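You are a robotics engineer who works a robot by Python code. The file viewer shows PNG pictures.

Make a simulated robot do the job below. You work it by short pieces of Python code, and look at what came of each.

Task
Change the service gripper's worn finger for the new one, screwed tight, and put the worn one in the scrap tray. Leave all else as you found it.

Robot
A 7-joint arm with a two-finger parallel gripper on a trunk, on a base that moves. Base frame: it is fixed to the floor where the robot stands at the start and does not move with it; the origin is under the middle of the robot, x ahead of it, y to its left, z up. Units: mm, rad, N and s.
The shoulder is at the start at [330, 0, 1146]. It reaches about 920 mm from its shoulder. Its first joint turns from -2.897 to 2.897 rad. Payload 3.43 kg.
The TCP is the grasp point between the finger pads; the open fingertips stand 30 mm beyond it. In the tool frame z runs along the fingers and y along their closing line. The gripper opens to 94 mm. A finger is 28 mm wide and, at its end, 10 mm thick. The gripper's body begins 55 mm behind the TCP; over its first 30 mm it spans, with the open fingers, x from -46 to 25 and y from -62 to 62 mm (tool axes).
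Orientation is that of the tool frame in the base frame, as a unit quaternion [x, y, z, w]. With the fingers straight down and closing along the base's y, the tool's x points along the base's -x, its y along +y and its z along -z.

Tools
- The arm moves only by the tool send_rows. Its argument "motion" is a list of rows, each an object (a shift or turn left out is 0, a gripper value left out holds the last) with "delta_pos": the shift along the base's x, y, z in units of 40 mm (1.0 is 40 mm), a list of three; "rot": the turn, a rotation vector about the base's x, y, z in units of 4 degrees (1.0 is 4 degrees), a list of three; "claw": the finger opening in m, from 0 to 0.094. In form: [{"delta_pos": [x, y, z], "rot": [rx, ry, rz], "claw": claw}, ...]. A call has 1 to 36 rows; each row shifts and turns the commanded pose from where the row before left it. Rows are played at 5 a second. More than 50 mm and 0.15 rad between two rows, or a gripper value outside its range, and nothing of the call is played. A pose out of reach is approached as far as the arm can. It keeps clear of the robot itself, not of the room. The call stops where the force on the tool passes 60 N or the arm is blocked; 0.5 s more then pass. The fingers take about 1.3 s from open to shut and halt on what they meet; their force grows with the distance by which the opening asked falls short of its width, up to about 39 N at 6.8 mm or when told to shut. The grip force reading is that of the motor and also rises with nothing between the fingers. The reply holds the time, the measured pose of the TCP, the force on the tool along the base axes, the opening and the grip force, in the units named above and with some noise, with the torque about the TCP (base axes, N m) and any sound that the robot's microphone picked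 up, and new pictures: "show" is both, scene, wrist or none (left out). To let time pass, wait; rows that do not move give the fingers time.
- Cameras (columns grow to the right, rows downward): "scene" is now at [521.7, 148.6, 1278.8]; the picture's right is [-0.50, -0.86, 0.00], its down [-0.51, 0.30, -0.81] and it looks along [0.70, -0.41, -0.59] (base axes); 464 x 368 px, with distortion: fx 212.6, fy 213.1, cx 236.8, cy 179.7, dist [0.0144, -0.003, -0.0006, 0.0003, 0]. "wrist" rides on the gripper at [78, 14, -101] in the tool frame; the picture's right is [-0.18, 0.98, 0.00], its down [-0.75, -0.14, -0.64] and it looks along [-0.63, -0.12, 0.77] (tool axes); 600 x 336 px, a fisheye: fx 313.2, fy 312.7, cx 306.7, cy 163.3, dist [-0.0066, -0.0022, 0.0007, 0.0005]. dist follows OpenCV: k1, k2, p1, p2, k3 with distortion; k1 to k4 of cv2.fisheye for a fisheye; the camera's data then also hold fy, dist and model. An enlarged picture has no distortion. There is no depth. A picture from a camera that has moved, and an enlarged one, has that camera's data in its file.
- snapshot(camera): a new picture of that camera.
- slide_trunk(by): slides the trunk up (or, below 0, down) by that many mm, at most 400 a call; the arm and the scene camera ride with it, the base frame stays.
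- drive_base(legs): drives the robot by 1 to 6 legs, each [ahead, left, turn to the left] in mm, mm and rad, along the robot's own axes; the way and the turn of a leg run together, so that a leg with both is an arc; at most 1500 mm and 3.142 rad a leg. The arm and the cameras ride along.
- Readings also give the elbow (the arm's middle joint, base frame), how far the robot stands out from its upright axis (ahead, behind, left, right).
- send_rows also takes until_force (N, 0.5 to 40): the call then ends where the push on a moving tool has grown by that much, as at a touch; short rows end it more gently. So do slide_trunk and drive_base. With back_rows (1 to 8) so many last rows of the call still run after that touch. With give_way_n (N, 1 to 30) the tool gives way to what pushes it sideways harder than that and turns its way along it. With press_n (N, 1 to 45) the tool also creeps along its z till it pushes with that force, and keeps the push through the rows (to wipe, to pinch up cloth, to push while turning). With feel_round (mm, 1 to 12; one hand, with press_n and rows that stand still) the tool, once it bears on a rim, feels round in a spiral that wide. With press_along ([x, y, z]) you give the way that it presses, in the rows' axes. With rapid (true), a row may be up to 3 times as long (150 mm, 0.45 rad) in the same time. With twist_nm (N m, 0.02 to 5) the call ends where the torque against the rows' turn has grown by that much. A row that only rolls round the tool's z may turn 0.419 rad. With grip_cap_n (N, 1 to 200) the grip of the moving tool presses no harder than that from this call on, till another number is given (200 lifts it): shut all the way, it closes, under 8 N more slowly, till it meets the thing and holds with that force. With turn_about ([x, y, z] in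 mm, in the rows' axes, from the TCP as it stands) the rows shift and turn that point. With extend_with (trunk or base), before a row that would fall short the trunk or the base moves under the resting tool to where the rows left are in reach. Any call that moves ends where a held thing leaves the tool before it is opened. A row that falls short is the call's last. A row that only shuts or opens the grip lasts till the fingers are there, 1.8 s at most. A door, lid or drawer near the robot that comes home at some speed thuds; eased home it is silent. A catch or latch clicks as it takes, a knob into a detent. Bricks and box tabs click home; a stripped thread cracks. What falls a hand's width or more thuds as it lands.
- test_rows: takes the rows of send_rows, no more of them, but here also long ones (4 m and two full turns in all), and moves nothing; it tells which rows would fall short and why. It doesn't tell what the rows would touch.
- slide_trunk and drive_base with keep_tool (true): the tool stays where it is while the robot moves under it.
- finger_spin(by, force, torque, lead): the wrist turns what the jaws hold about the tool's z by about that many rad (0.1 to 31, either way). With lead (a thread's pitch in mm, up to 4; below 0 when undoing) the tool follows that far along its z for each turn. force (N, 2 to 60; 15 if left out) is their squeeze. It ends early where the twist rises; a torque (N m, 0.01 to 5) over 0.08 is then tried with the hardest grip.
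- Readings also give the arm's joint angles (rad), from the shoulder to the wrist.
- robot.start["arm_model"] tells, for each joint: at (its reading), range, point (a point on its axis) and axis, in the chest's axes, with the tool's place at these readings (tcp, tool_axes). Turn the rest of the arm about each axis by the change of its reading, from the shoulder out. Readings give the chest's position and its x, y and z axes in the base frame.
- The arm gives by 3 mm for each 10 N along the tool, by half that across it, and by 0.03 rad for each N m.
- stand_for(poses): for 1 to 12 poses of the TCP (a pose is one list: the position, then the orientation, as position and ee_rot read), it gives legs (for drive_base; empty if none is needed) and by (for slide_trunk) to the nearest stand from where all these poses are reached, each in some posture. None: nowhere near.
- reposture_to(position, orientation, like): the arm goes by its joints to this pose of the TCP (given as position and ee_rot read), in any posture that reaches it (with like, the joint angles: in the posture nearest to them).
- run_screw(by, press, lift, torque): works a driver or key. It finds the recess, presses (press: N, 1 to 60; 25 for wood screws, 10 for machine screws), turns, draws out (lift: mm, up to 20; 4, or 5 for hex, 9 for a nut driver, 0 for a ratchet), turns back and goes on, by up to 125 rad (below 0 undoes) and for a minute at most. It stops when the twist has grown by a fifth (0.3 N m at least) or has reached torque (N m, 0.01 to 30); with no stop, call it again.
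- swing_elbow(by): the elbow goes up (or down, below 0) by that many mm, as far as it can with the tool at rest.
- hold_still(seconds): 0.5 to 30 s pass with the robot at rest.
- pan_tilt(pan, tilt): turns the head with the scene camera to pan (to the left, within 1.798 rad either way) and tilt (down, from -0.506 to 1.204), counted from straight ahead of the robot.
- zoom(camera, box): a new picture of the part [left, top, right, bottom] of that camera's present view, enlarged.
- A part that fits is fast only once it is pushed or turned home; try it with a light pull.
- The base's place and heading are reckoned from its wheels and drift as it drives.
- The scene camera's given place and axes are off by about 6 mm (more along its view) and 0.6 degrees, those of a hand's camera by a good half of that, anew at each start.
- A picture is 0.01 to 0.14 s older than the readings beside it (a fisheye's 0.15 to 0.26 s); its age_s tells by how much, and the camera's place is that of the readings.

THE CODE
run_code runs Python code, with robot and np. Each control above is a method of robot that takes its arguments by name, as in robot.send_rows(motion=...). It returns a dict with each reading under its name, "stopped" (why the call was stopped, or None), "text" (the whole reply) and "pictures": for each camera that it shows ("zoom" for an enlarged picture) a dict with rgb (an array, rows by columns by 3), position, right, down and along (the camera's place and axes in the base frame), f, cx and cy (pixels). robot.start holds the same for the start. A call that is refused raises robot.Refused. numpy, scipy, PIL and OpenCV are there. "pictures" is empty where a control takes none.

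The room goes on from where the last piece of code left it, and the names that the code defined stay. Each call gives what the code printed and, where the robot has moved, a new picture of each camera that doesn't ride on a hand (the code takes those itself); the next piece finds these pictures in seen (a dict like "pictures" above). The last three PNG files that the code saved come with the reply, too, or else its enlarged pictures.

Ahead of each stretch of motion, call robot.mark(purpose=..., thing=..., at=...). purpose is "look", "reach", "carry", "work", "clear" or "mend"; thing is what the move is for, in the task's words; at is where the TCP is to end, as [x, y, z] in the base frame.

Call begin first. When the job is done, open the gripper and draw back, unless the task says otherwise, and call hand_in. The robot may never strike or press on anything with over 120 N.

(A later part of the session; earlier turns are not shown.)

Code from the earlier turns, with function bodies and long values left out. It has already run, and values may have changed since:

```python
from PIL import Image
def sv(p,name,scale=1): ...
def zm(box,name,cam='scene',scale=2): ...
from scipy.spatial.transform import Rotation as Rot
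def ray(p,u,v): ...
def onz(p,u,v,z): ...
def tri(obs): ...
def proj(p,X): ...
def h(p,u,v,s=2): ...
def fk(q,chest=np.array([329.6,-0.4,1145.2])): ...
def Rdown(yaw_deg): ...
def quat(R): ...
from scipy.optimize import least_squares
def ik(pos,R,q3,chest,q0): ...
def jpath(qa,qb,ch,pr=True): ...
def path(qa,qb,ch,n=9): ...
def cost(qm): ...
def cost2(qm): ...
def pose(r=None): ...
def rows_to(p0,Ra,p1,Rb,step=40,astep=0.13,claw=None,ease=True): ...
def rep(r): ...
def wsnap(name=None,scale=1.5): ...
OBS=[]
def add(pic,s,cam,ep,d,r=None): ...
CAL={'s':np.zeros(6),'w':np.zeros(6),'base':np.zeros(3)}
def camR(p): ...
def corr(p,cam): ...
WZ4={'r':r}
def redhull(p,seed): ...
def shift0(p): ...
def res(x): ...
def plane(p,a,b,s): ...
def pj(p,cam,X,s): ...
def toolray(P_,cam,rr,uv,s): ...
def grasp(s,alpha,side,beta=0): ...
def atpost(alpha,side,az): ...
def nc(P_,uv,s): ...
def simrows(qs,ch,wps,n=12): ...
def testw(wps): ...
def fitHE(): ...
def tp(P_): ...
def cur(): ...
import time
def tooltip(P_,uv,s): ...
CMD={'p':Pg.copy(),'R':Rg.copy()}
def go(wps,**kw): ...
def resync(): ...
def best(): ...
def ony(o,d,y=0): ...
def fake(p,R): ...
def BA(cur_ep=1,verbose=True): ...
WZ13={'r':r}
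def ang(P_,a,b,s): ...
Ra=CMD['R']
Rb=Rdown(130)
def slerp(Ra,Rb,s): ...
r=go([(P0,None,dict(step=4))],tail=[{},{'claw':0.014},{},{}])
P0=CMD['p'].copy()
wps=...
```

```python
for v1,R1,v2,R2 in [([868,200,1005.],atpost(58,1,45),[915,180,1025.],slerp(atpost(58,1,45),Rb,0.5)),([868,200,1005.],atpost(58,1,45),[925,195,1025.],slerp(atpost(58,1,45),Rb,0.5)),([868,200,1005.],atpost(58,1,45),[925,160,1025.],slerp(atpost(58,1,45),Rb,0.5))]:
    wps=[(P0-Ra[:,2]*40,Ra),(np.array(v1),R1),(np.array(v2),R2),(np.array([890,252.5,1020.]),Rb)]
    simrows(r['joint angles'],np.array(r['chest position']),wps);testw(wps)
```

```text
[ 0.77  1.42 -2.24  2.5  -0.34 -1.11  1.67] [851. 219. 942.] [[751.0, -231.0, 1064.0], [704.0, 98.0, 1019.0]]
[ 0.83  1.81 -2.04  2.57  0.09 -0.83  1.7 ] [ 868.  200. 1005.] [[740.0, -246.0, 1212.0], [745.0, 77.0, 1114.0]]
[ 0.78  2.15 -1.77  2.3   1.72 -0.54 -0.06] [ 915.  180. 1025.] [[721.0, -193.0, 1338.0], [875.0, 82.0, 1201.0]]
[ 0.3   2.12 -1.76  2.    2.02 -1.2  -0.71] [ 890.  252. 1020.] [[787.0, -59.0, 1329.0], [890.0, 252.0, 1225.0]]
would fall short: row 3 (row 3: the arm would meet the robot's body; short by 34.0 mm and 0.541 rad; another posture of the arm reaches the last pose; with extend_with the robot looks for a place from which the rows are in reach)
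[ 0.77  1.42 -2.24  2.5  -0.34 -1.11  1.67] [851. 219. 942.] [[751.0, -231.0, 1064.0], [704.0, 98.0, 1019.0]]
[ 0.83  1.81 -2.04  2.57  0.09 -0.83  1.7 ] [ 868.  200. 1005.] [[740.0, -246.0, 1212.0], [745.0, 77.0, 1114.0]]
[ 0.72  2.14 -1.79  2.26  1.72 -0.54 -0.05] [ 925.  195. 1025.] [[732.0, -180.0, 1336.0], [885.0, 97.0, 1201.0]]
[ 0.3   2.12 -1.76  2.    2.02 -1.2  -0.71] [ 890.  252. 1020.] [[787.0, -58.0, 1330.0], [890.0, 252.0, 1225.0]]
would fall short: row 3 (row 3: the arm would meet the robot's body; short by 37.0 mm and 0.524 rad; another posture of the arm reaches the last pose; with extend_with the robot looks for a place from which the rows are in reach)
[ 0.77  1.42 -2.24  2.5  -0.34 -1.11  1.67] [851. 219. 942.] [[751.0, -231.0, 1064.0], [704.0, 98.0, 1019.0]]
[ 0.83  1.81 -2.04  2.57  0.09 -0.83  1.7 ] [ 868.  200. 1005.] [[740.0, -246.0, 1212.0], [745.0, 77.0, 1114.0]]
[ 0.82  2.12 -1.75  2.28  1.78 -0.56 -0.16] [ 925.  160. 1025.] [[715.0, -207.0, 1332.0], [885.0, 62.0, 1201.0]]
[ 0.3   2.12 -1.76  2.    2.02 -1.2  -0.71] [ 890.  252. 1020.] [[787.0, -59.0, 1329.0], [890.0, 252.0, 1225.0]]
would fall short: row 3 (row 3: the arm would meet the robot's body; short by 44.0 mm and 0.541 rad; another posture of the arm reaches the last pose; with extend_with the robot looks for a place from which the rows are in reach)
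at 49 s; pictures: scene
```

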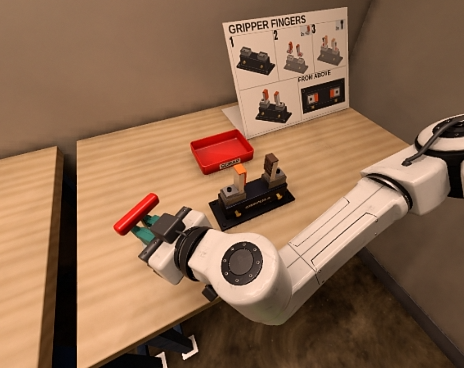

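```python
ch=np.array(r['chest position'])
v1=np.array([868,205,1020.]);R1=atpost(56,1,50)
wps=[(P0-Ra[:,2]*40,Ra),(v1,R1)]
qa=simrows(r['joint angles'],ch,wps);testw(wps)
for q3 in [-1.4,-1.55]:
    qb,e=ik(np.array([890,252.5,1030.]),Rb,q3,ch,np.array([0.33,1.65,-1.4,2.02,1.7,-1.7,-0.55]));print(qb)
    jpath(qa,qb,ch)
```

```text
[ 0.77  1.42 -2.24  2.5  -0.34 -1.11  1.67] [851. 219. 942.] [[751.0, -231.0, 1064.0], [704.0, 98.0, 1019.0]]
[ 0.85  1.87 -1.98  2.55  0.2  -0.7   1.62] [ 868.  205. 1020.] [[732.0, -247.0, 1237.0], [759.0, 75.0, 1135.0]]
every row is in reach
[ 0.33  1.7  -1.4   2.01  1.76 -1.67 -0.57]
0.0 [ 868.  205. 1020.] [ 0.53  0.64 -0.56] [ 732. -247. 1237.] 0
0.12 [ 908.  208. 1024.] [ 0.6   0.54 -0.59] [ 749. -230. 1232.] 35
0.25 [ 938.  211. 1025.] [ 0.62  0.44 -0.64] [ 765. -211. 1227.] 61
0.38 [ 957.  214. 1025.] [ 0.61  0.35 -0.71] [ 779. -192. 1221.] 77
0.5 [ 964.  218. 1023.] [ 0.56  0.26 -0.79] [ 792. -172. 1216.] 82
0.62 [ 960.  225. 1021.] [ 0.47  0.18 -0.87] [ 804. -151. 1211.] 76
0.75 [ 945.  233. 1020.] [ 0.34  0.11 -0.93] [ 814. -129. 1206.] 60
0.88 [ 921.  243. 1022.] [ 0.18  0.06 -0.98] [ 822. -107. 1200.] 34
1.0 [ 890.  252. 1030.] [ 0.  0. -1.] [ 829.  -84. 1195.] 0
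[ 0.34  1.9  -1.55  2.    1.88 -1.45 -0.63]
0.0 [ 868.  205. 1020.] [ 0.53  0.64 -0.56] [ 732. -247. 1237.] 0
0.12 [ 906.  205. 1017.] [ 0.58  0.53 -0.62] [ 747. -229. 1240.] 35
0.25 [ 935.  204. 1015.] [ 0.59  0.43 -0.68] [ 761. -209. 1243.] 62
0.38 [ 954.  205. 1013.] [ 0.58  0.33 -0.75] [ 773. -189. 1246.] 79
0.5 [ 962.  209. 1011.] [ 0.52  0.24 -0.82] [ 784. -169. 1249.] 86
0.62 [ 960.  215. 1011.] [ 0.44  0.16 -0.89] [ 794. -148. 1253.] 81
0.75 [ 946.  225. 1013.] [ 0.32  0.1  -0.94] [ 802. -126. 1256.] 64
0.88 [ 922.  238. 1019.] [ 0.17  0.04 -0.98] [ 809. -104. 1259.] 37
1.0 [ 890.  253. 1030.] [ 0.  0. -1.] [ 814.  -82. 1262.] 0
at 49 s; pictures: scene
```

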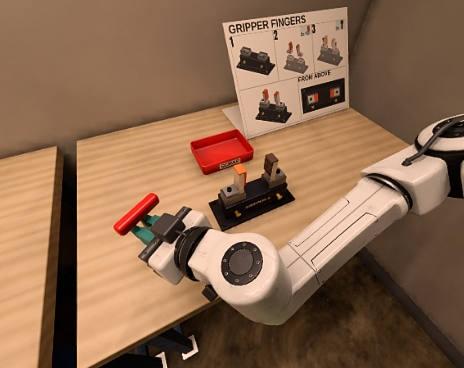

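```python
v1=np.array([865,200,1026.]);R1=atpost(53,1,52)
robot.mark(purpose='mend',thing='hex key',at=[890,252.5,973])
r=go([(P0-Ra[:,2]*45,Ra,dict(step=15)),(v1,R1,dict(step=20))])
qa=np.array(r['joint angles']);ch=np.array(r['chest position'])
B=np.array([890,252.5,1032.])
qb,e=ik(B,Rb,-1.38,ch,np.array([0.33,1.65,-1.4,2.02,1.7,-1.7,-0.55]))
zmin=path(qa,qb,ch)[:,2].min();print(zmin)
if not r['stopped'] and zmin>1012:
    try:
        r=rep(robot.reposture_to(position=B.tolist(),orientation=quat(Rb),like=[float(x) for x in qb]));CMD['p'],CMD['R']=B,Rb
    except robot.Refused as ex: print('refused',ex)
time.sleep(0.4)
W8=wsnap('z0.png')
WZ15={'r':r};WZ15['k']=zm([225,0,375,190],'z1.png','wrist',1.8)
Z11={'r':r};Z11['k']=zm([100,180,195,270],'z2.png')
```

```text
t 52.0 stop None pos [ 865.   199.4 1026.1] yaw/ry/rx [ 64.94 -29.26  46.26] F [0.6, -0.6, 0.3] T [-0.03, -0.01, -0.02] w 13.9 gf 0.1 
  q [0.855, 2.03, -2.004, 2.532, 0.195, -0.552, 1.723] elbow [718.1, -232.8, 1292.6] chest [470.5, 1.0, 1141.8]
  err cam [ 1.9   0.14 -0.44] [-0.19 -0.04  0.31] err read [ 0.  -0.6  0.1] [-0.08  0.06  0.21]
1027.200145060017
t 55.7 stop None pos [ 890.3  252.6 1031.6] yaw/ry/rx [129.69   0.    -0.  ] F [-0.8, -0.4, -0.4] T [-0.02, -0.01, -0.05] w 13.9 gf 0.1 
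  q [0.325, 1.632, -1.354, 2.009, 1.719, -1.738, -0.559] elbow [832.4, -84.4, 1174.3] chest [470.4, 1.2, 1145.8]
at 56 s; pictures: scene, z0.png, z1.png, z2.png
```

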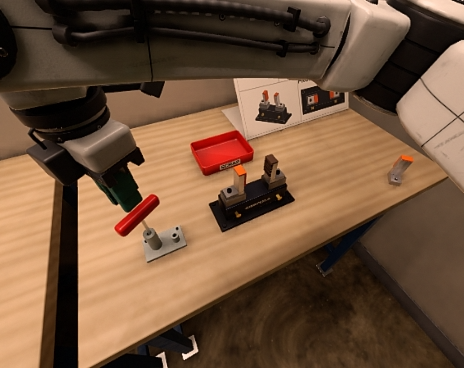

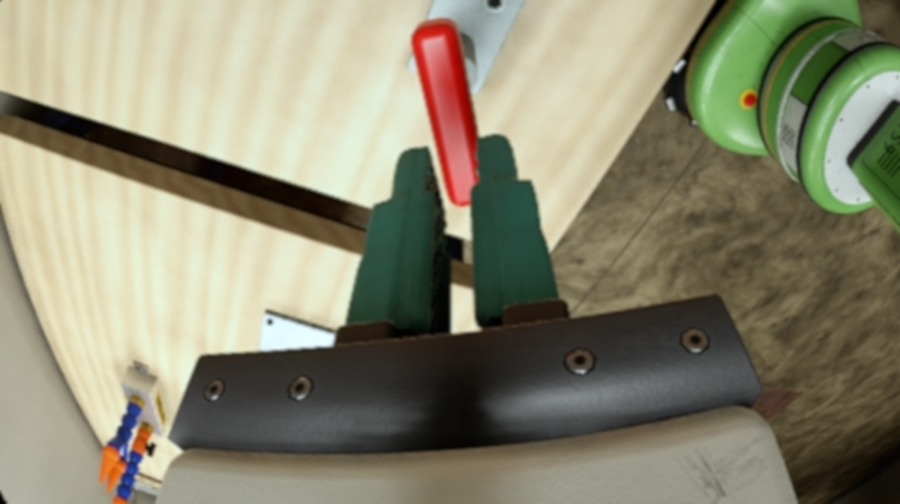

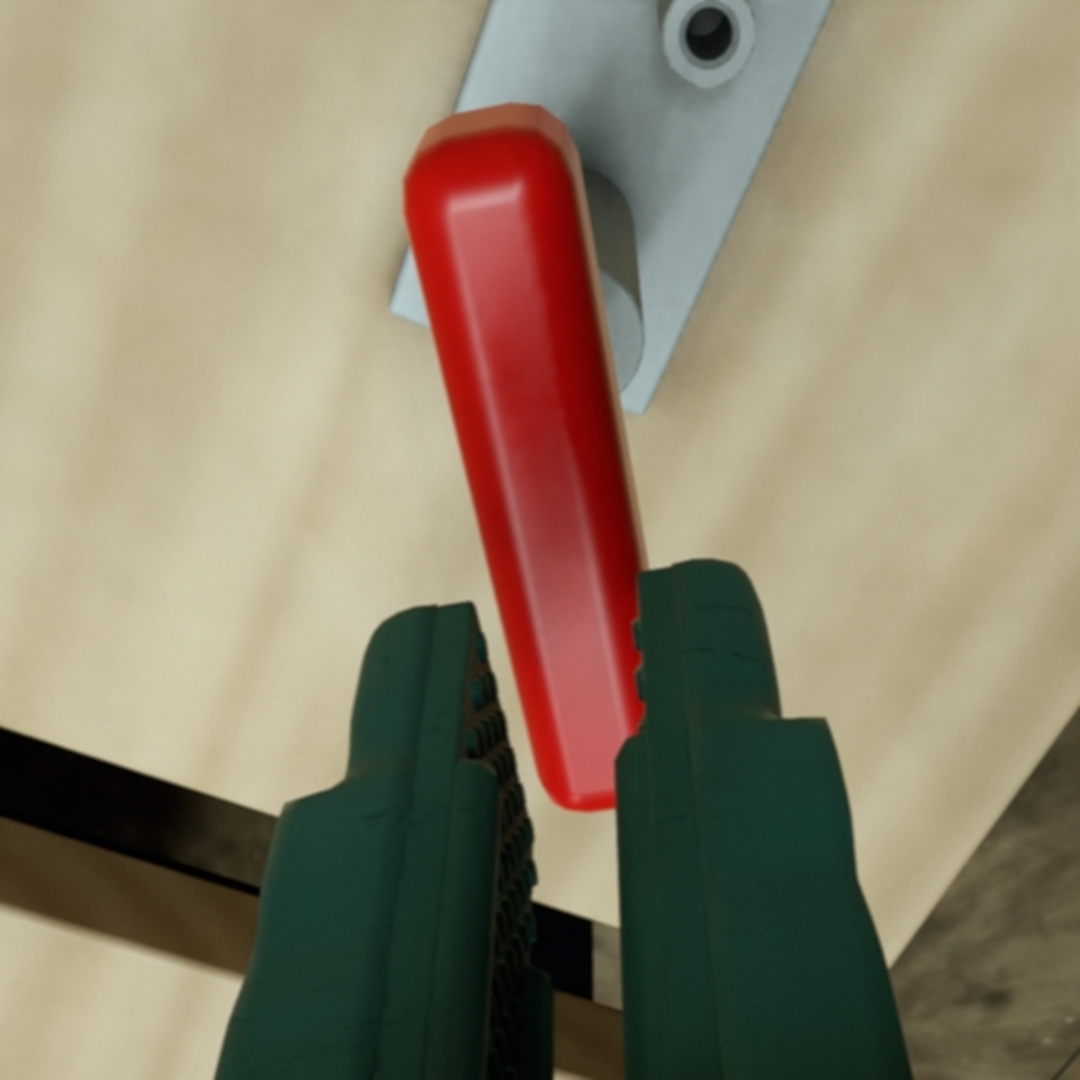

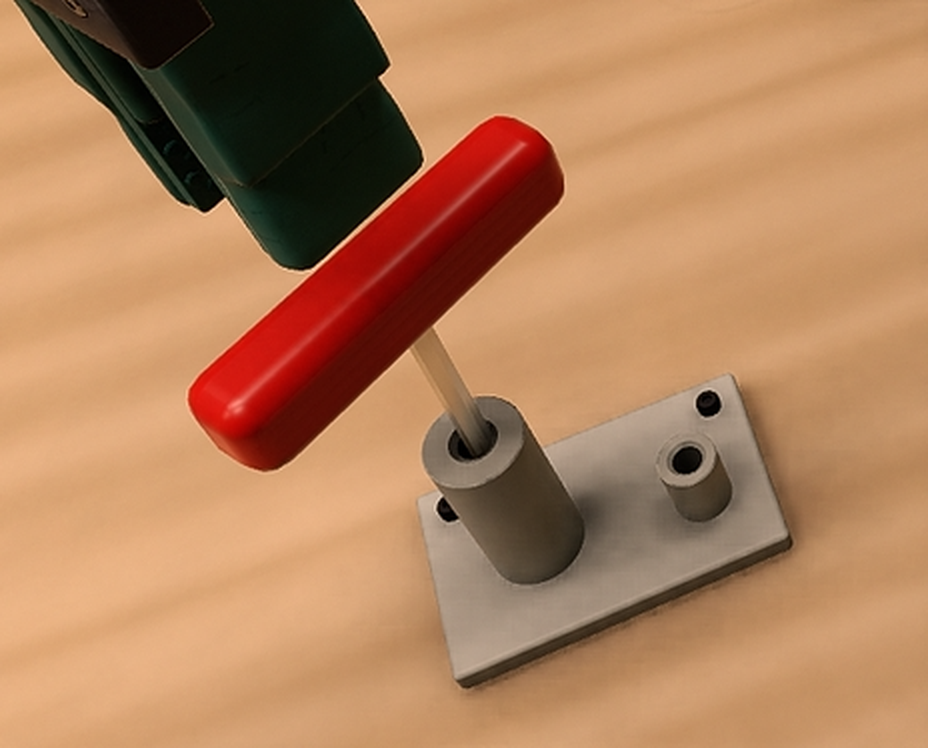

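```python
add(WZ15['k'],1.8,'w',1,dict(rest=(708,36),kBL=(389,311),kFL=(644,416)))
add(Z11['k'],2,'s',1,dict(rest=(686,459),post=(473,441),kFL=(456,679),kFR=(791,535),kBR=(733,373),kBL=(415,498)))
add(WZ13['k'],1.5,'w',1,dict(post=(317,96)))
OBS.pop()
PT=BA()
def hplanes(p,c):
    out=[];cen=ray(p,*c.mean(0))[1]
    for a in np.linspace(0,2*np.pi,72,endpoint=False):
        n2=np.array([np.cos(a),np.sin(a)]);pt=c[np.argmax(c@n2)]+0.4*n2;t2=np.array([-n2[1],n2[0]])
        o,d1=ray(p,*pt);_,d2=ray(p,*(pt+5*t2));n=np.cross(d1,d2);n/=np.linalg.norm(n)
        if n@cen>0:n=-n
        out.append((n,n@o))
    return out
def fithandle(pl,x0):
    N_=np.array([p[0] for p in pl]);D_=np.array([p[1] for p in pl])
    def res(x):
        R=Rot.from_euler('z',x[3],degrees=True).as_matrix()
        return N_@x[:3]+np.abs(N_@R)@(np.array([40,9,11])-5.4)+5.4-D_
    s_=least_squares(res,x0,loss='soft_l1');return s_.x,np.std(s_.fun)
cs=corr(Z11['k'],'s');cw=corr(WZ15['k'],'w')
pl=hplanes(cs,redhull(cs,(190,150)).astype(float))+hplanes(cw,np.array([(506,102),(541,106),(567,126),(580,157),(672,760),(660,795),(582,811),(556,806),(540,783),(404,215),(403,185),(412,152),(428,127),(458,113)])/1.8)
HX,e=fithandle(pl,[890,252,957,130]);print(HX,e)
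print(onz(*h(cw,708,36,1.8),PT['rest'][2])-PT['rest'],best()[0],CMD['p'])
```

```text
{'s': array([-0.35, -4.98,  5.21, -0.54,  0.49, -0.63]), 'w': array([-0.3 , -1.76, -4.29,  0.23,  0.21,  0.07]), 'base': array([ 1.23, -0.15,  0.01])} tool [ 13.57  48.01  29.82  24.25  39.45  21.63 -64.46] 
sd [0.61 0.8  0.7  0.16 0.14 0.1  0.2  0.42 0.61 0.24 0.13 0.11 0.58 1.51
 0.17]
rms 0.35291797484636084 [('oFL', 's', 0.9), ('oFR', 'w', 1.6), ('oFL', 'w', 1.4)]
bBL [941.22   3.47 969.75] [0.6 0.5 0.8]
bBR [943.13 -11.73 969.53] [0.61 0.52 0.81]
bFL [917.96   0.67 969.02] [0.58 0.5  0.79]
bFR [919.83 -14.67 969.22] [0.59 0.51 0.79]
hL [889.2   77.8  866.35] [0.66 0.48 0.98]
hR [900.55 -25.99 866.89] [0.71 0.54 0.97]
kBL [913.59 280.26 845.42] [0.66 0.44 1.26]
kBR [922.22 201.15 845.43] [0.64 0.39 1.06]
kFL [864.13 274.67 845.51] [0.56 0.43 1.22]
kFR [873.39 195.58 845.28] [0.59 0.4  1.18]
oBL [933.69  73.17 969.83] [0.56 0.44 0.81]
oBR [935.25  58.1  969.69] [0.57 0.45 0.81]
oFL [910.24  70.78 969.16] [0.54 0.45 0.8 ]
oFR [911.66  55.46 969.25] [0.54 0.44 0.79]
pBL [954.79 127.82 845.73] [0.73 0.45 1.13]
pFL [877.12 119.19 844.55] [0.56 0.41 0.97]
pFR [898.04 -69.37 844.57] [0.74 0.75 1.09]
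post [890.95 252.88 899.41] [0.74 0.42 1.29]
rest [889.91 213.34 866.07] [0.55 0.37 1.07]
sL [919.82  87.62 922.31] [0.57 0.45 0.91]
sR [932.32 -28.15 922.99] [2.04 1.3  2.13]
[895.18 250.86 956.41 129.12] 0.7019783841505021
[ 1.42 -1.74  0.  ] [ 890.84  251.46 1031.45] [ 890.   252.5 1032. ]
at 56 s; pictures: none, as the robot has not moved
```

```python
def fithandle_z(pl,x0,z):
    N_=np.array([p[0] for p in pl]);D_=np.array([p[1] for p in pl])
    def res(x):
        R=Rot.from_euler('z',x[2],degrees=True).as_matrix()
        return N_@np.r_[x[:2],z]+np.abs(N_@R)@(np.array([40,9,11])-5.4)+5.4-D_
    s_=least_squares(res,x0,loss='soft_l1');return s_.x,np.std(s_.fun)
print('scene',fithandle_z(pl[:72],[890,252,130],956.3),onz(*h(cs,473,441),PT['post'][2]))
print('wrist',fithandle_z(pl[72:],[890,252,130],956.3))
for k,uv in dict(rest=(708,36),kBL=(389,311),kFL=(644,416)).items(): print(k,onz(*h(cw,*uv,1.8),PT[k][2])-PT[k])
print(tp(WZ15['k'])[0],Rot.from_matrix(tp(WZ15['k'])[1]@Rb.T).as_rotvec(degrees=True))
```

```text
scene (array([895.51, 251.69, 128.7 ]), np.float64(0.1847618849750047)) [890.81 252.8  899.41]
wrist (array([895.28, 249.96, 129.3 ]), np.float64(0.2665344680922783))
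rest [ 1.42 -1.74  0.  ]
kBL [ 1.37 -1.82  0.  ]
kFL [ 1.44 -1.88  0.  ]
[ 891.39  250.31 1031.31] [ 0.09 -0.07 -0.31]
at 56 s; pictures: none, as the robot has not moved
```

```python
u_=np.array([0.0356,-0.0116,1]);u_/=np.linalg.norm(u_)
Rk=Rot.from_rotvec(np.cross([0,0,1],u_)).as_matrix()@Rdown(129.3)
Pk=np.array([894.5,251.6,974.])
robot.mark(purpose='mend',thing='hex key',at=Pk.tolist())
r=go([(Pk+u_*36,Rk,dict(step=7,claw=0.04)),(Pk,Rk,dict(step=12))])
WZ16={'r':r};WZ16['k']=zm([225,20,385,210],'z1.png','wrist',1.8)
```

```text
t 58.3 stop None pos [894.9 251.8 972.5] yaw/ry/rx [129.53   1.76   0.57] F [0.5, 0.2, -0.6] T [-0.03, 0.0, -0.03] w 39.6 gf 0.2 
  q [0.339, 1.599, -1.482, 2.004, 1.663, -1.627, -0.588] elbow [832.3, -86.8, 1153.6] chest [470.9, 0.5, 1142.0]
  err cam [ 2.44 -0.3  -2.21] [-0.02 -0.18  0.2 ] err read [ 0.4  0.2 -1.5] [-0.08 -0.28  0.24]
at 58 s; pictures: scene, z1.png
```

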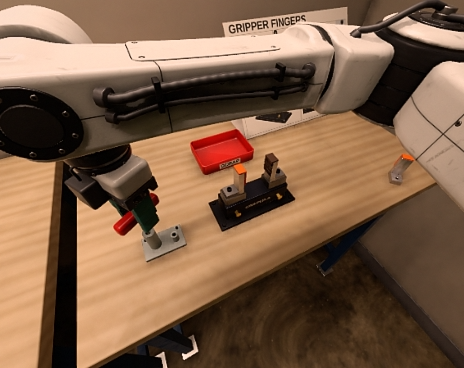

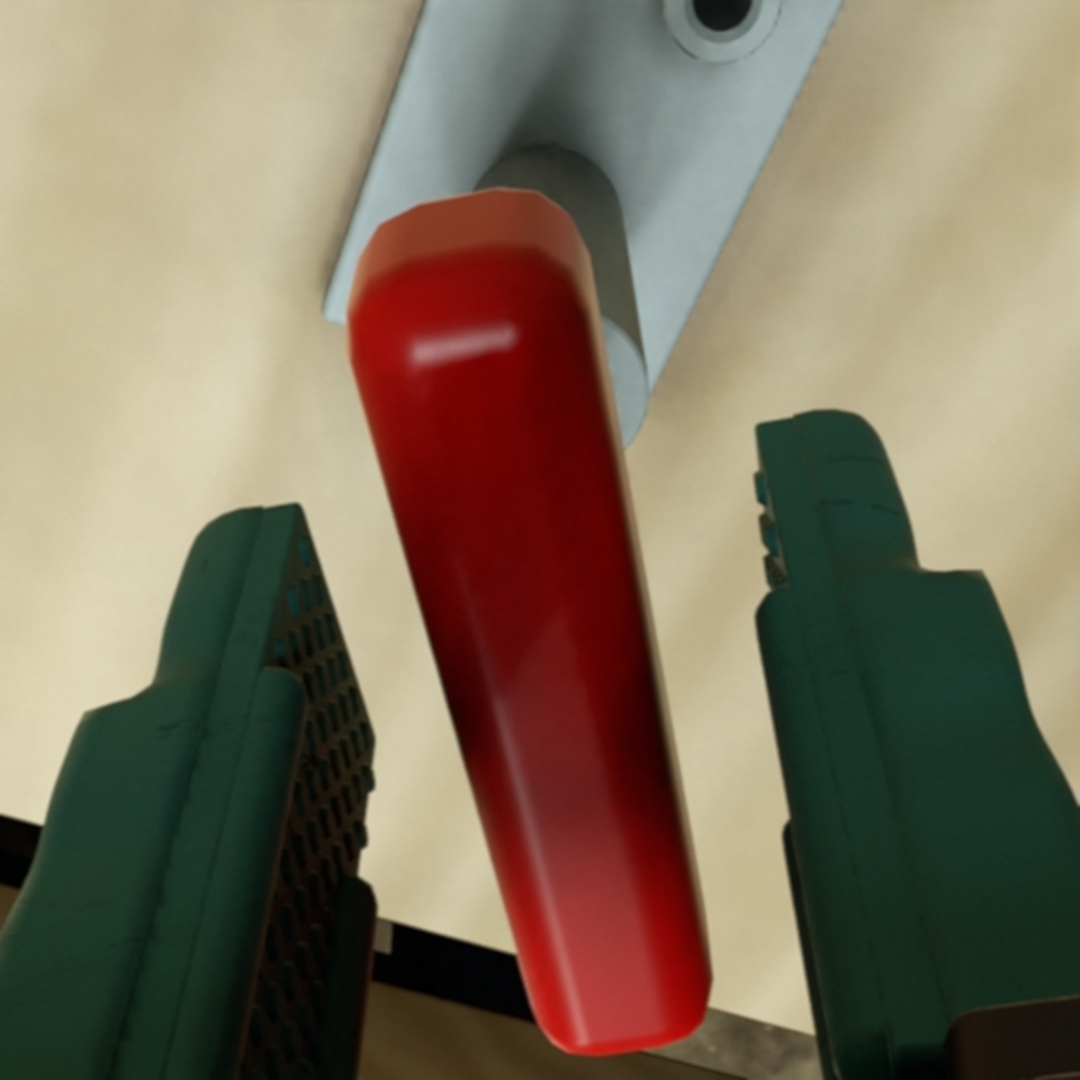

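```python
def toolcam(P_):
    c=dict(corr(P_,'w'));p,R=tp(P_);c['position']=R.T@(c['position']-p)
    for k in ['right','down','along']: c[k]=R.T@c[k]
    return c
def handle_in_tool(P_,pts,s):
    pl=hplanes(toolcam(P_),(np.array(pts,float)+0.5)/s-0.5)
    N_=np.array([p[0] for p in pl]);D_=np.array([p[1] for p in pl])
    for free in [0,1]:
        def res(x):
            R=Rot.from_euler('zy',[x[3],x[4]*free],degrees=True).as_matrix()
            return N_@x[:3]+np.abs(N_@R)@(np.array([40,9,11])-5.4)+5.4-D_
        s_=least_squares(res,[0,0,17,0,0]);print(s_.x,np.std(s_.fun))
handle_in_tool(WZ16['k'],[(497,187),(538,191),(571,216),(588,252),(711,975),(707,1015),(695,1036),(668,1046),(590,1056),(557,1050),(537,1026),(350,355),(348,315),(359,264),(379,226),(418,205)],1.8)
handle_in_tool(WZ4['k'],[(533,143),(568,147),(596,168),(608,197),(703,810),(697,843),(680,857),(610,871),(580,866),(562,843),(423,262),(422,228),(430,195),(447,168),(480,153)],1.8)
```

```text
[ 0.08  0.41 15.2  -0.1   0.  ] 0.1372895616573547
[-0.73  0.17 17.32 -0.43 -2.86] 0.11003110395527907
[-3.12 -0.8  57.35  0.33  0.  ] 0.13798517008393416
[-3.49 -0.91 58.63  0.18 -1.78] 0.13497164543547127
at 58 s; pictures: none, as the robot has not moved
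```

```python
r=go([(Pk+u_*2.5,Rk)],tail=[{'claw':0.0},{}])
if 14<r['width']<19:
    robot.mark(purpose='carry',thing='hex key',at=[932,-28,1060])
    r=go([(CMD['p']+u_*60,Rk,dict(step=14)),([900,235,1115],Rdown(125),dict(step=18))])
WZ17={'r':r};WZ17['k']=zm([225,20,385,210],'z1.png','wrist',1.8)
Z12={'r':r,'b':best()};Z12['tip']=zm([60,115,170,215],'z2.png')
```

```text
t 59.9 stop None pos [896.  253.7 975.2] yaw/ry/rx [129.53   1.76   0.57] F [0.1, -0.1, -0.4] T [0.01, 0.04, 0.0] w 16.6 gf 39.3 
  q [0.339, 1.602, -1.478, 2.002, 1.669, -1.63, -0.588] elbow [833.0, -87.1, 1154.7] chest [470.8, 0.5, 1142.0]
mean force: [0.09, 0.05, -0.15]
  err cam [ 2.57 -0.3  -2.24] [-0.03 -0.2   0.23] err read [ 1.41  2.13 -1.3 ] [-0.08 -0.28  0.24]
t 62.7 stop None pos [ 900.   235.1 1114.2] yaw/ry/rx [124.97  -0.05  -0.15] F [-0.1, 0.2, -0.5] T [0.04, 0.02, -0.03] w 16.6 gf 39.2 
  q [0.353, 1.806, -1.255, 1.909, 1.902, -1.784, -0.552] elbow [817.7, -87.0, 1237.3] chest [470.8, 0.4, 1141.9]
  err cam [ 1.25 -0.46 -0.92] [-0.12 -0.04 -0.04] err read [ 0.   0.1 -0.8] [-0.15 -0.05 -0.03]
at 63 s; pictures: scene, z1.png, z2.png
```

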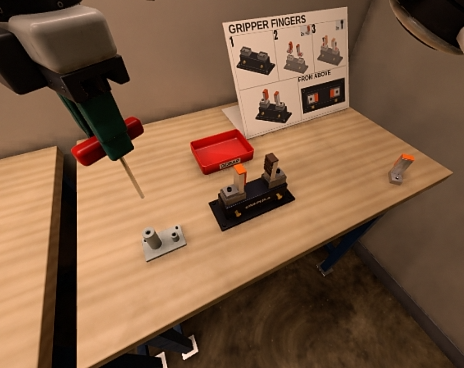

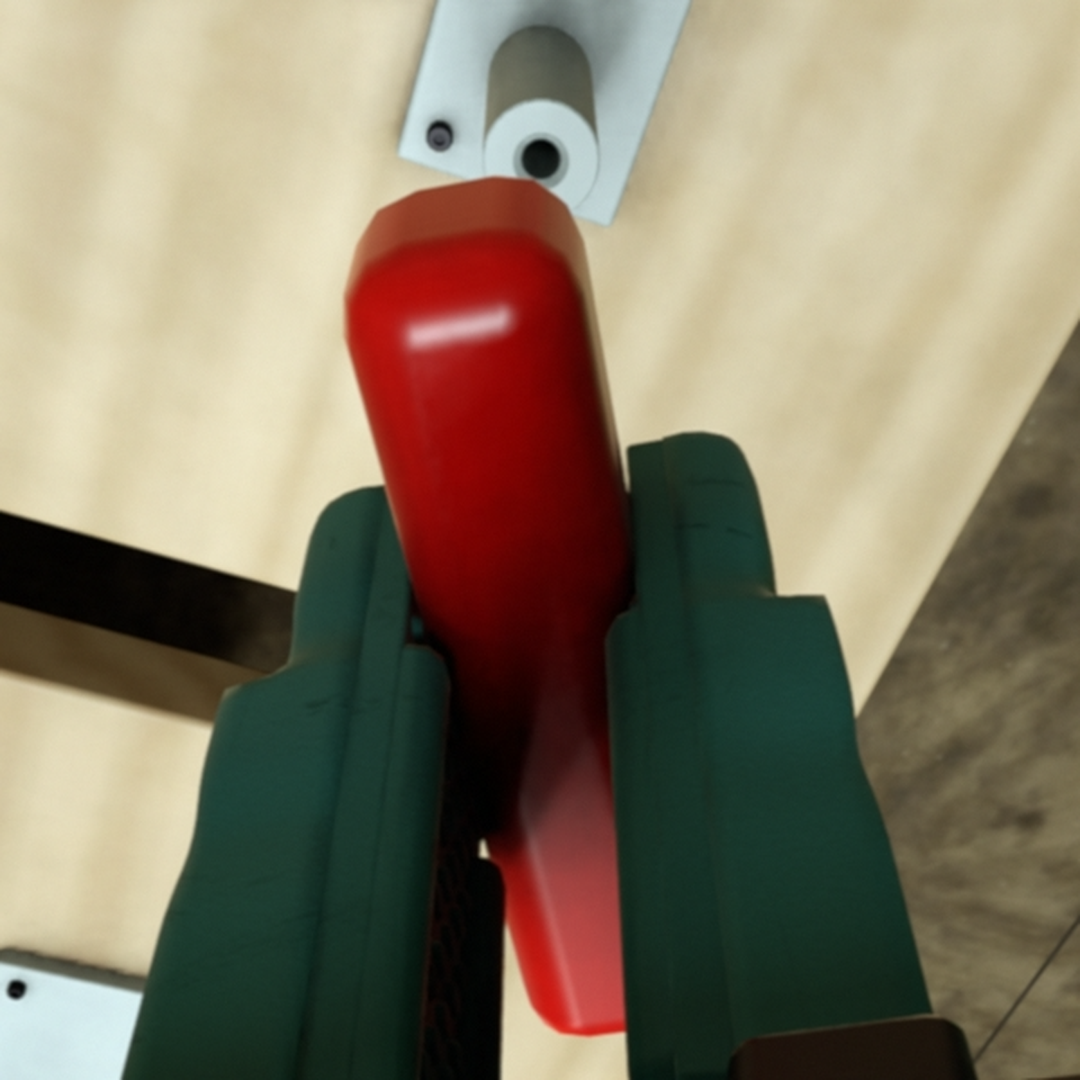

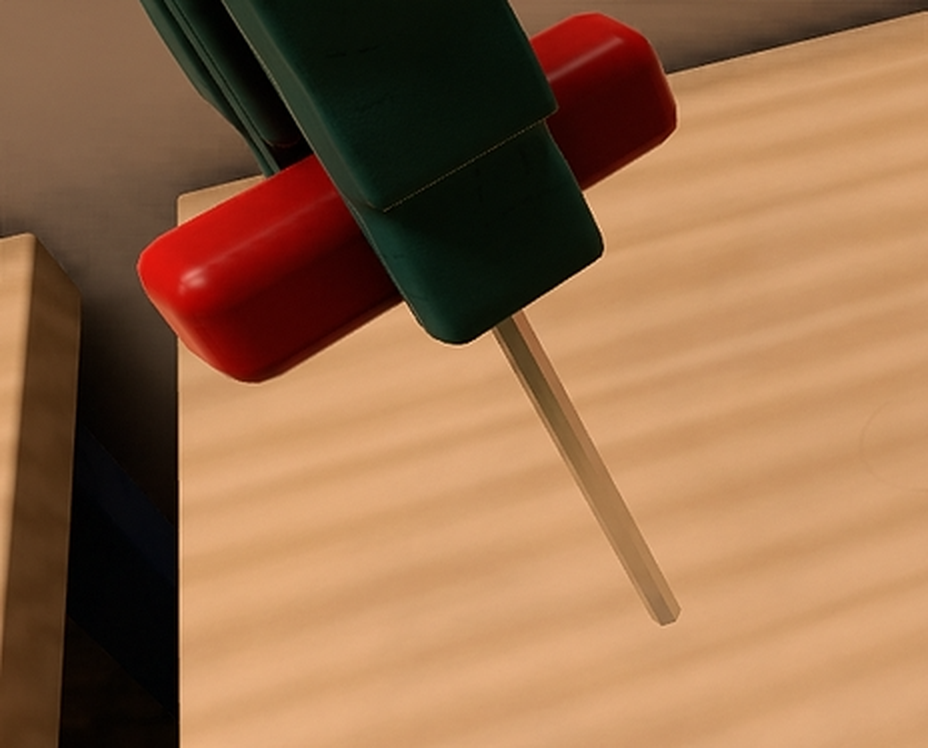

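```python
pb,Rb=Z12['b'];cs=corr(Z12['tip'],'s')
for uv in [(508,320),(665,613)]:
    o,d=ray(*h(cs,*uv));TIP=ony(Rb.T@(o-pb),Rb.T@d,0);print(TIP)
add(WZ17['k'],1.8,'w',1,dict(post=(541,160),kBL=(398,156),kFL=(612,226)))
SR=np.array([932.8,-28.2,922.5])
R=Rdown(96.5)
robot.mark(purpose='carry',thing='hex key',at=[932.8,-28.2,1057])
r=go([([917,100,1122],Rdown(110),dict(step=28,ease=False)),([933,-30,1112],R,dict(step=26))])
WZ18={'r':r};WZ18['g']=zm([235,0,355,110],'z1.png','wrist',1.8)
Z13={'r':r,'b':best()};Z13['g']=zm([250,120,325,195],'z2.png')
```

```text
[ 0.18  0.   45.43]
[ -0.63   0.   127.94]
t 65.4 stop None pos [ 933.2  -29.3 1110.3] yaw/ry/rx [96.65  0.   -0.  ] F [-0.4, -0.5, -0.8] T [0.06, 0.02, -0.01] w 16.6 gf 38.6 
  q [0.972, 1.81, -1.236, 2.011, 1.936, -1.758, -0.571] elbow [700.5, -275.9, 1239.4] chest [470.8, 0.4, 1142.1]
  err cam [-0.62 -0.77 -1.3 ] [0.11 0.02 0.28] err read [ 0.2  0.7 -1.7] [0.   0.   0.15]
at 65 s; pictures: scene, z1.png, z2.png
```

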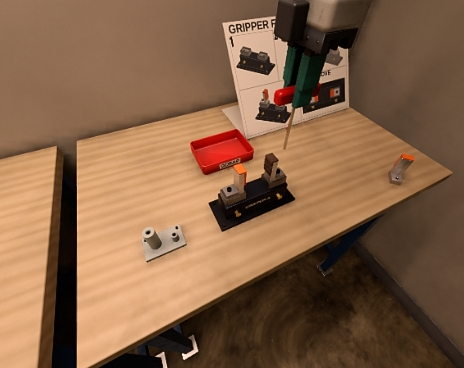

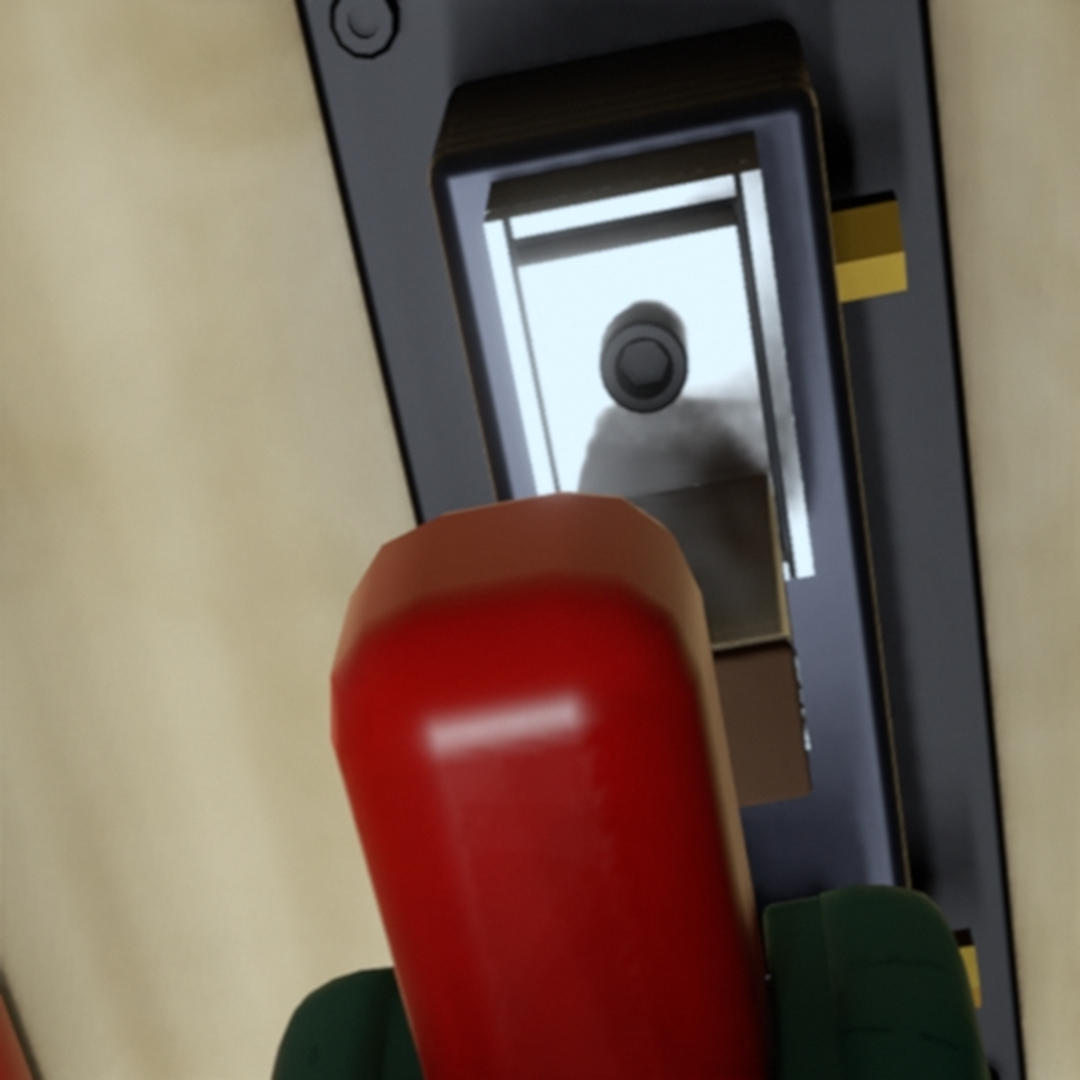

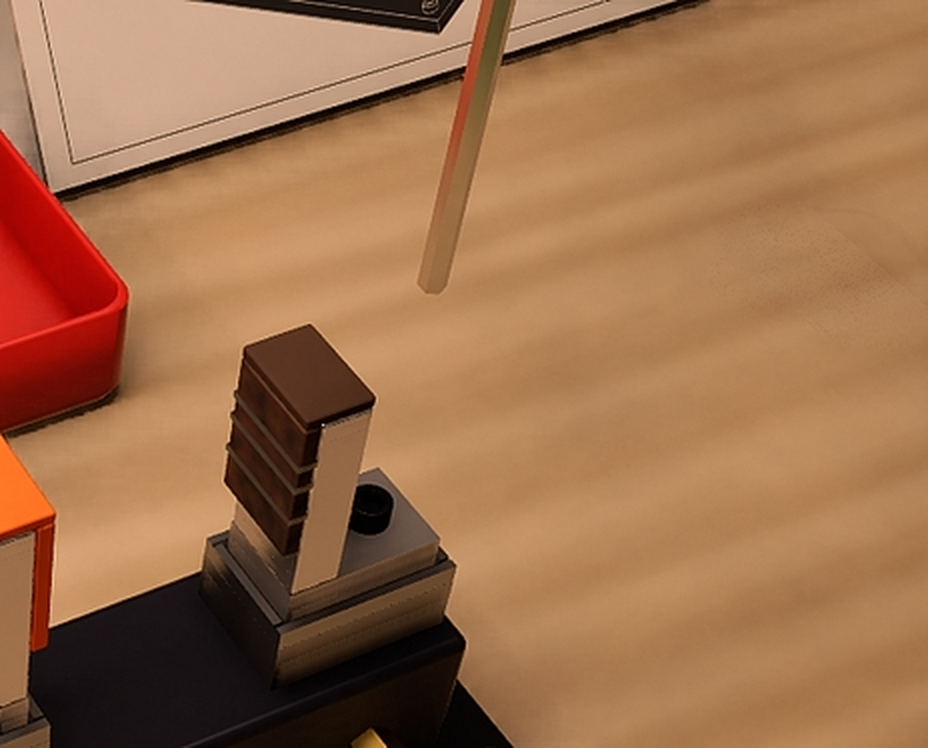

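```python
add(WZ18['g'],1.8,'w',1,dict(sR=(644,366),bFR=(792,647),bFL=(811,794)))
add(Z13['g'],2,'s',1,dict(sR=(372,502),bBL=(244,348),bBR=(311,323),bFR=(375,397),bFL=(307,423)))
PT=BA(verbose=False);print(CAL,PT['sR'],PT['sL'],PT['bFR'],PT['bBR'],PT['post'],PT['rest'])
pb,Rb=Z13['b'];tc=toolcam(WZ18['g'])
st=onz(*h(tc,644,366,1.8),pb[2]-922.4);print('screw in tool',st,'world via best',pb+Rb@st, 'via cmd',CMD['p']+CMD['R']@st)
print('dia',ang(tc,(600,366),(688,364),1.8)*np.linalg.norm(st-tc['position']))
print('upright',onz(*h(tc,640,494,1.8),pb[2]-916.4),onz(*h(tc,766,473,1.8),pb[2]-916.4),'foot end',onz(*h(tc,519,266,1.8),pb[2]-916.4),onz(*h(tc,736,226,1.8),pb[2]-916.4))
cs=corr(Z13['g'],'s');tw=onz(*h(cs,433,283),pb[2]-128.2);print('tip',tw,Rb.T@(tw-pb),'screw',onz(*h(cs,372,502),922.4))
```

```text
{'s': array([-0.32, -4.83,  5.38, -0.5 ,  0.5 , -0.61]), 'w': array([-0.3 , -1.91, -4.23,  0.08,  0.21,  0.11]), 'base': array([ 1.45, -0.06,  0.01])} [933.56 -29.13 921.57] [920.18  87.37 921.86] [920.05 -15.02 968.89] [943.41 -12.11 969.23] [892.05 252.92 897.89] [890.45 213.26 865.35]
screw in tool [  0.24  -0.25 188.1 ] world via best [933.03 -30.06 922.4 ] via cmd [933.27 -30.21 923.9 ]
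dia 9.667769859145324
upright [-15.12  -3.61 194.1 ] [-15.48  11.08 194.1 ] foot end [ 11.3  -12.08 194.1 ] [ 10.87  11.92 194.1 ]
tip [933.48 -31.94 982.3 ] [  2.1   -0.48 128.2 ] screw [932.5  -28.45 922.4 ]
at 65 s; pictures: none, as the robot has not moved
```

```python
robot.mark(purpose='reach',thing="worn finger's screw",at=[933.3,-29.5,1057.5])
r=go([([933.3,-29.5,1057.5],R,dict(step=13))])
Z14={'r':r,'b':best()};Z14['g']=zm([255,150,297,188],'z2.png')
cs=corr(Z14['g'],'s');pb,Rb=Z14['b']
print(pj(Z14['g'],'s',[pb+Rb@[0,0,128.2],[932.5,-28.45,922.4],[932.5,-28.45,928.4]],2))
Z14['h']=zm([255,60,345,190],'z1.png')
```

```text
t 67.1 stop None pos [ 933.4  -29.7 1056.3] yaw/ry/rx [96.65  0.   -0.  ] F [-0.9, -1.4, -0.4] T [0.01, -0.03, 0.02] w 16.6 gf 38.7 
  q [0.981, 1.738, -1.333, 2.073, 1.833, -1.693, -0.555] elbow [702.5, -281.2, 1210.6] chest [470.8, 0.4, 1141.7]
  err cam [ 0.83 -2.25 -2.45] [ 0.07 -0.01  0.29] err read [ 0.1 -0.2 -1.2] [0.   0.   0.15]
[[527.88 351.94]
 [507.99 396.96]
 [516.55 358.78]]
at 67 s; pictures: scene, z2.png, z1.png
```

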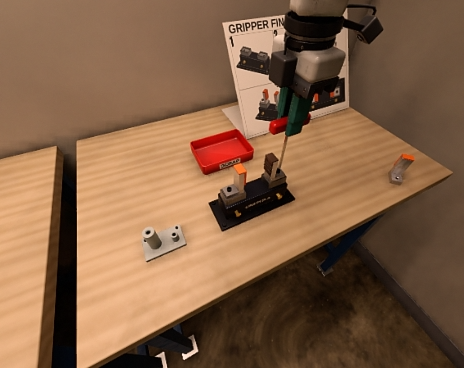

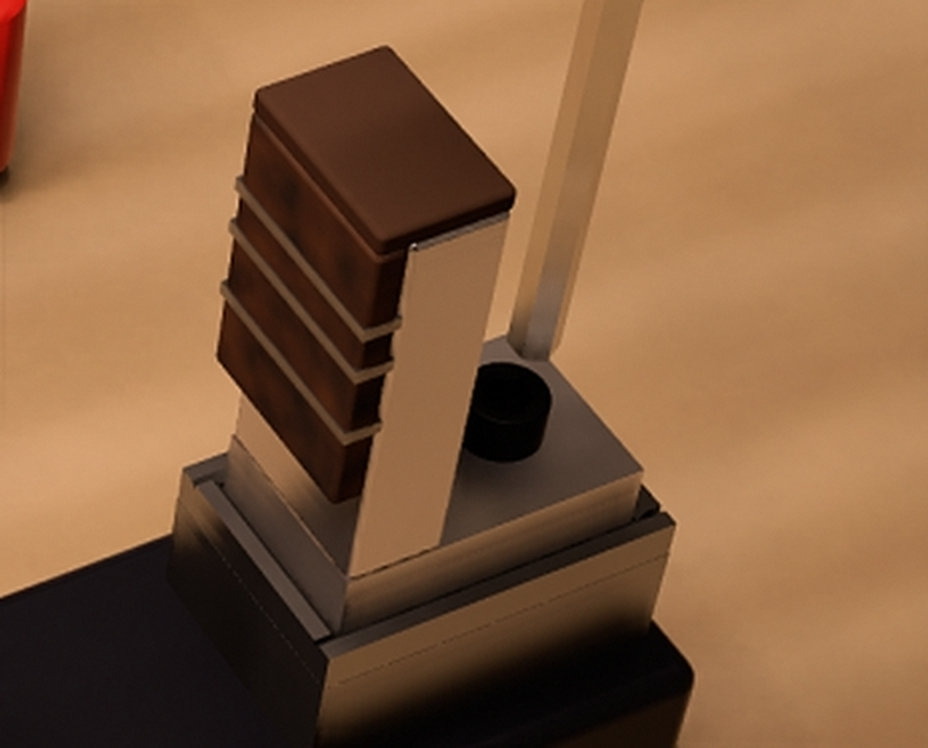

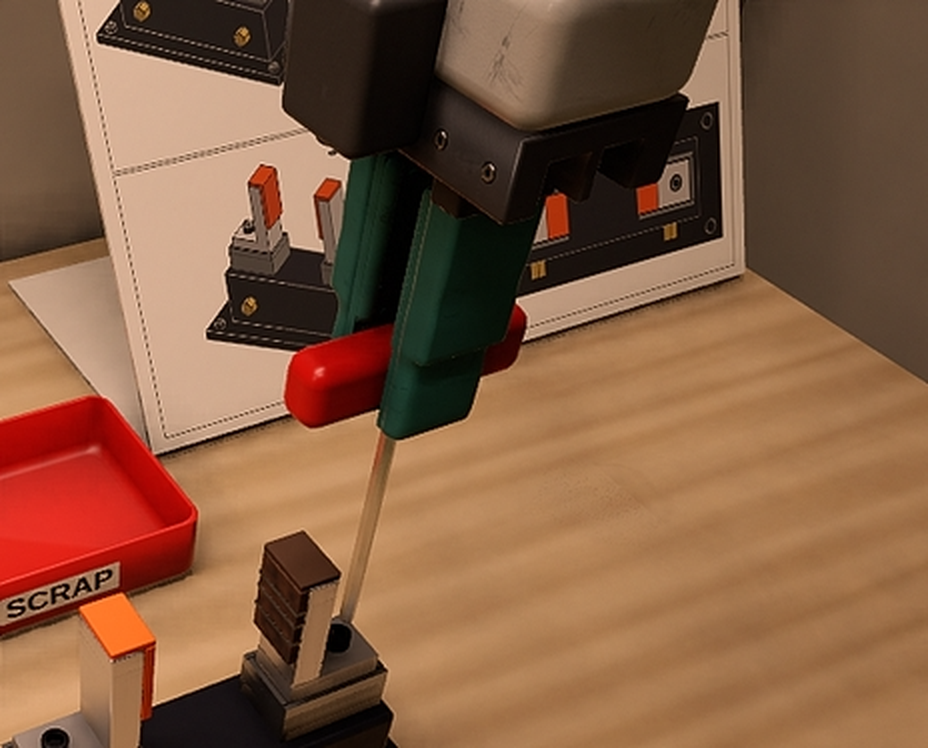

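```python
r=go([(CMD['p']+[0.2,1.4,-2],R)])
SCREWPOSE=(CMD['p'].copy(),CMD['R'].copy())
robot.mark(purpose='work',thing="worn finger's screw",at=CMD['p'].tolist())
r=rep(robot.run_screw(by=-45,press=10,lift=5));print(r['text']);resync();time.sleep(0.4)
Z15={'r':r,'b':best()};Z15['g']=zm([255,150,297,188],'z2.png')
wsnap('z0.png')
```

```text
t 67.8 stop None pos [ 933.3  -27.5 1054.4] yaw/ry/rx [96.65  0.   -0.  ] F [0.2, 0.0, -1.1] T [0.01, -0.01, -0.01] w 16.6 gf 39.1 
  q [0.976, 1.735, -1.335, 2.077, 1.831, -1.691, -0.55] elbow [706.5, -278.9, 1210.0] chest [470.9, 0.4, 1141.7]
  err cam [ 0.41 -1.09 -0.95] [-0.   -0.09  0.18] err read [-0.2  0.6 -1.1] [0.   0.   0.15]
t 134.1 stop None pos [ 932.2  -26.8 1055.8] yaw/ry/rx [-158.32    0.39   -0.42] F [0.9, 2.0, -0.2] T [0.0, 0.02, -0.02] w 16.6 gf 39.3 
  q [0.887, 1.47, -1.131, 2.079, 1.705, -2.011, -2.318] elbow [730.0, -266.2, 1120.0] chest [470.8, 0.4, 1141.5]
clock: 134.1
position: [932.2, -26.8, 1055.8]
ee_rot: [0.982, 0.188, -0.004, 0.003]
ft_force: [0.9, 2.0, -0.2]
ft_torque: [0.0, 0.02, -0.02]
width: 16.6
gripper_force: 39.3
joint angles: [0.887, 1.47, -1.131, 2.079, 1.705, -2.011, -2.318]
elbow: [730.0, -266.2, 1120.0]
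trunk travel left (down, up): [-336.0, 274.0]
robot x, y, heading: [137.8, -1.6, 0.007]
stands out: [895.0, 450.0, 290.0, 345.0]
chest position: [470.8, 0.4, 1141.5]
chest axes: [[1.0, 0.0025, -0.0002], [-0.0025, 1.0, 0.0], [0.0002, 0.0, 1.0]]
head pan, tilt: [-0.349, 0.85]
turned: -15.621
at 134 s; pictures: scene, z2.png, z0.png
```

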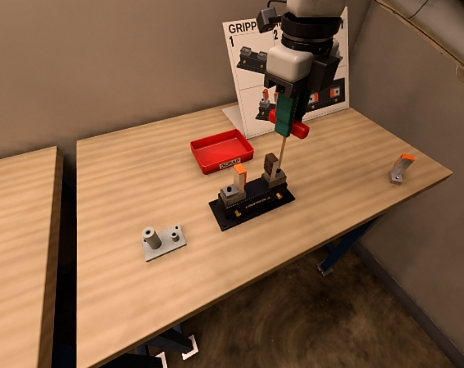

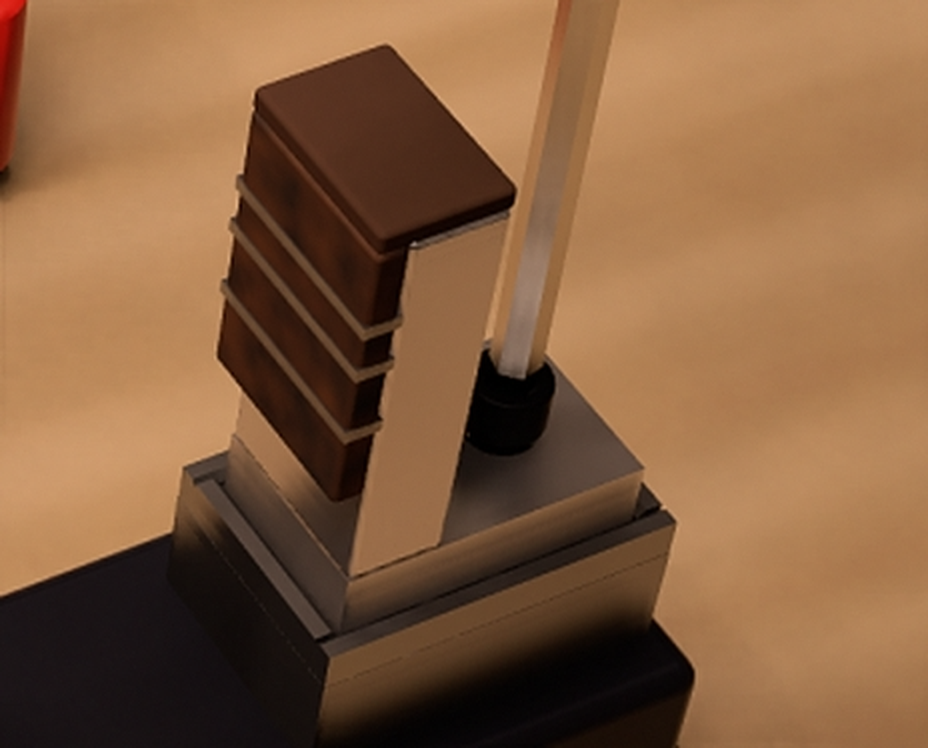

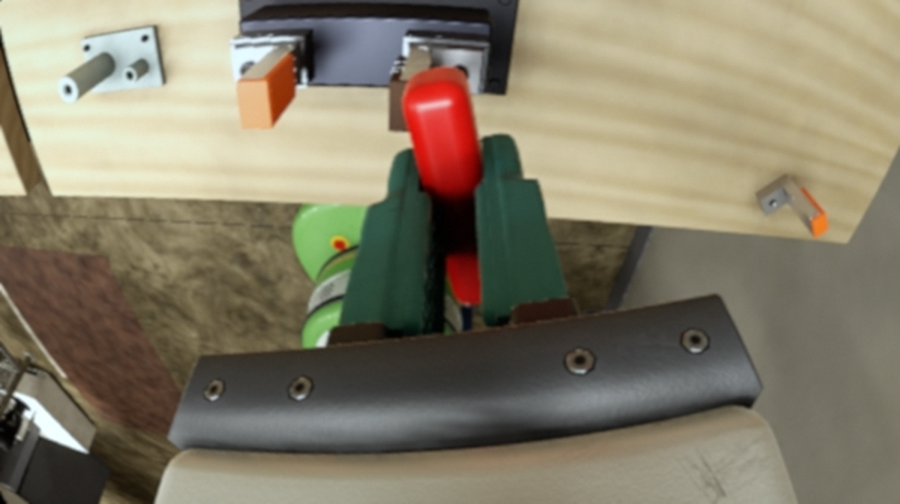

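```python
def enh(P_,name,box=None,scale=4,g=0.45):
    im=P_['rgb'].astype(float)/255
    if box: im=im[box[1]:box[3],box[0]:box[2]]
    im=Image.fromarray((im**g*255).astype(np.uint8));im=im.resize((im.width*scale,im.height*scale),Image.BICUBIC)
    if name: im.save(name)
    return im
def strip(L,name,box,scale=4):
    ims=[enh(P_,None,box,scale) for P_ in L];o=Image.new('RGB',(sum(i.width for i in ims),ims[0].height))
    for k,i in enumerate(ims): o.paste(i,(k*ims[0].width,0))
    o.save(name)
robot.mark(purpose='work',thing="worn finger's screw",at=[933.5,-28.1,1059])
r=go([(CMD['p']+[0,0,4],None),([933.4,-28.1,1059.5],Rdown(96.5),dict(astep=0.145))],tail=[{}])
Z16={'r':r,'b':best()};Z16['g']=zm([255,150,297,188],'z2.png')
strip([Z14['g'],Z15['g'],Z16['g']],'z1.png',[220,130,310,250])
```

```text
t 137.6 stop None pos [ 932.6  -29.3 1061. ] yaw/ry/rx [96.49 -0.09 -0.08] F [-0.1, 0.4, -0.8] T [-0.02, -0.02, -0.02] w 16.6 gf 38.9 
  q [0.993, 1.834, -1.388, 2.072, 1.887, -1.6, -0.574] elbow [696.1, -278.5, 1243.3] chest [469.7, 0.2, 1139.9]
  err cam [ 0.48 -1.46  1.88] [ 0.02 -0.    0.01] err read [-0.8 -1.2  1.5] [-0.08 -0.09 -0.01]
at 138 s; pictures: scene, z2.png, z1.png
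```

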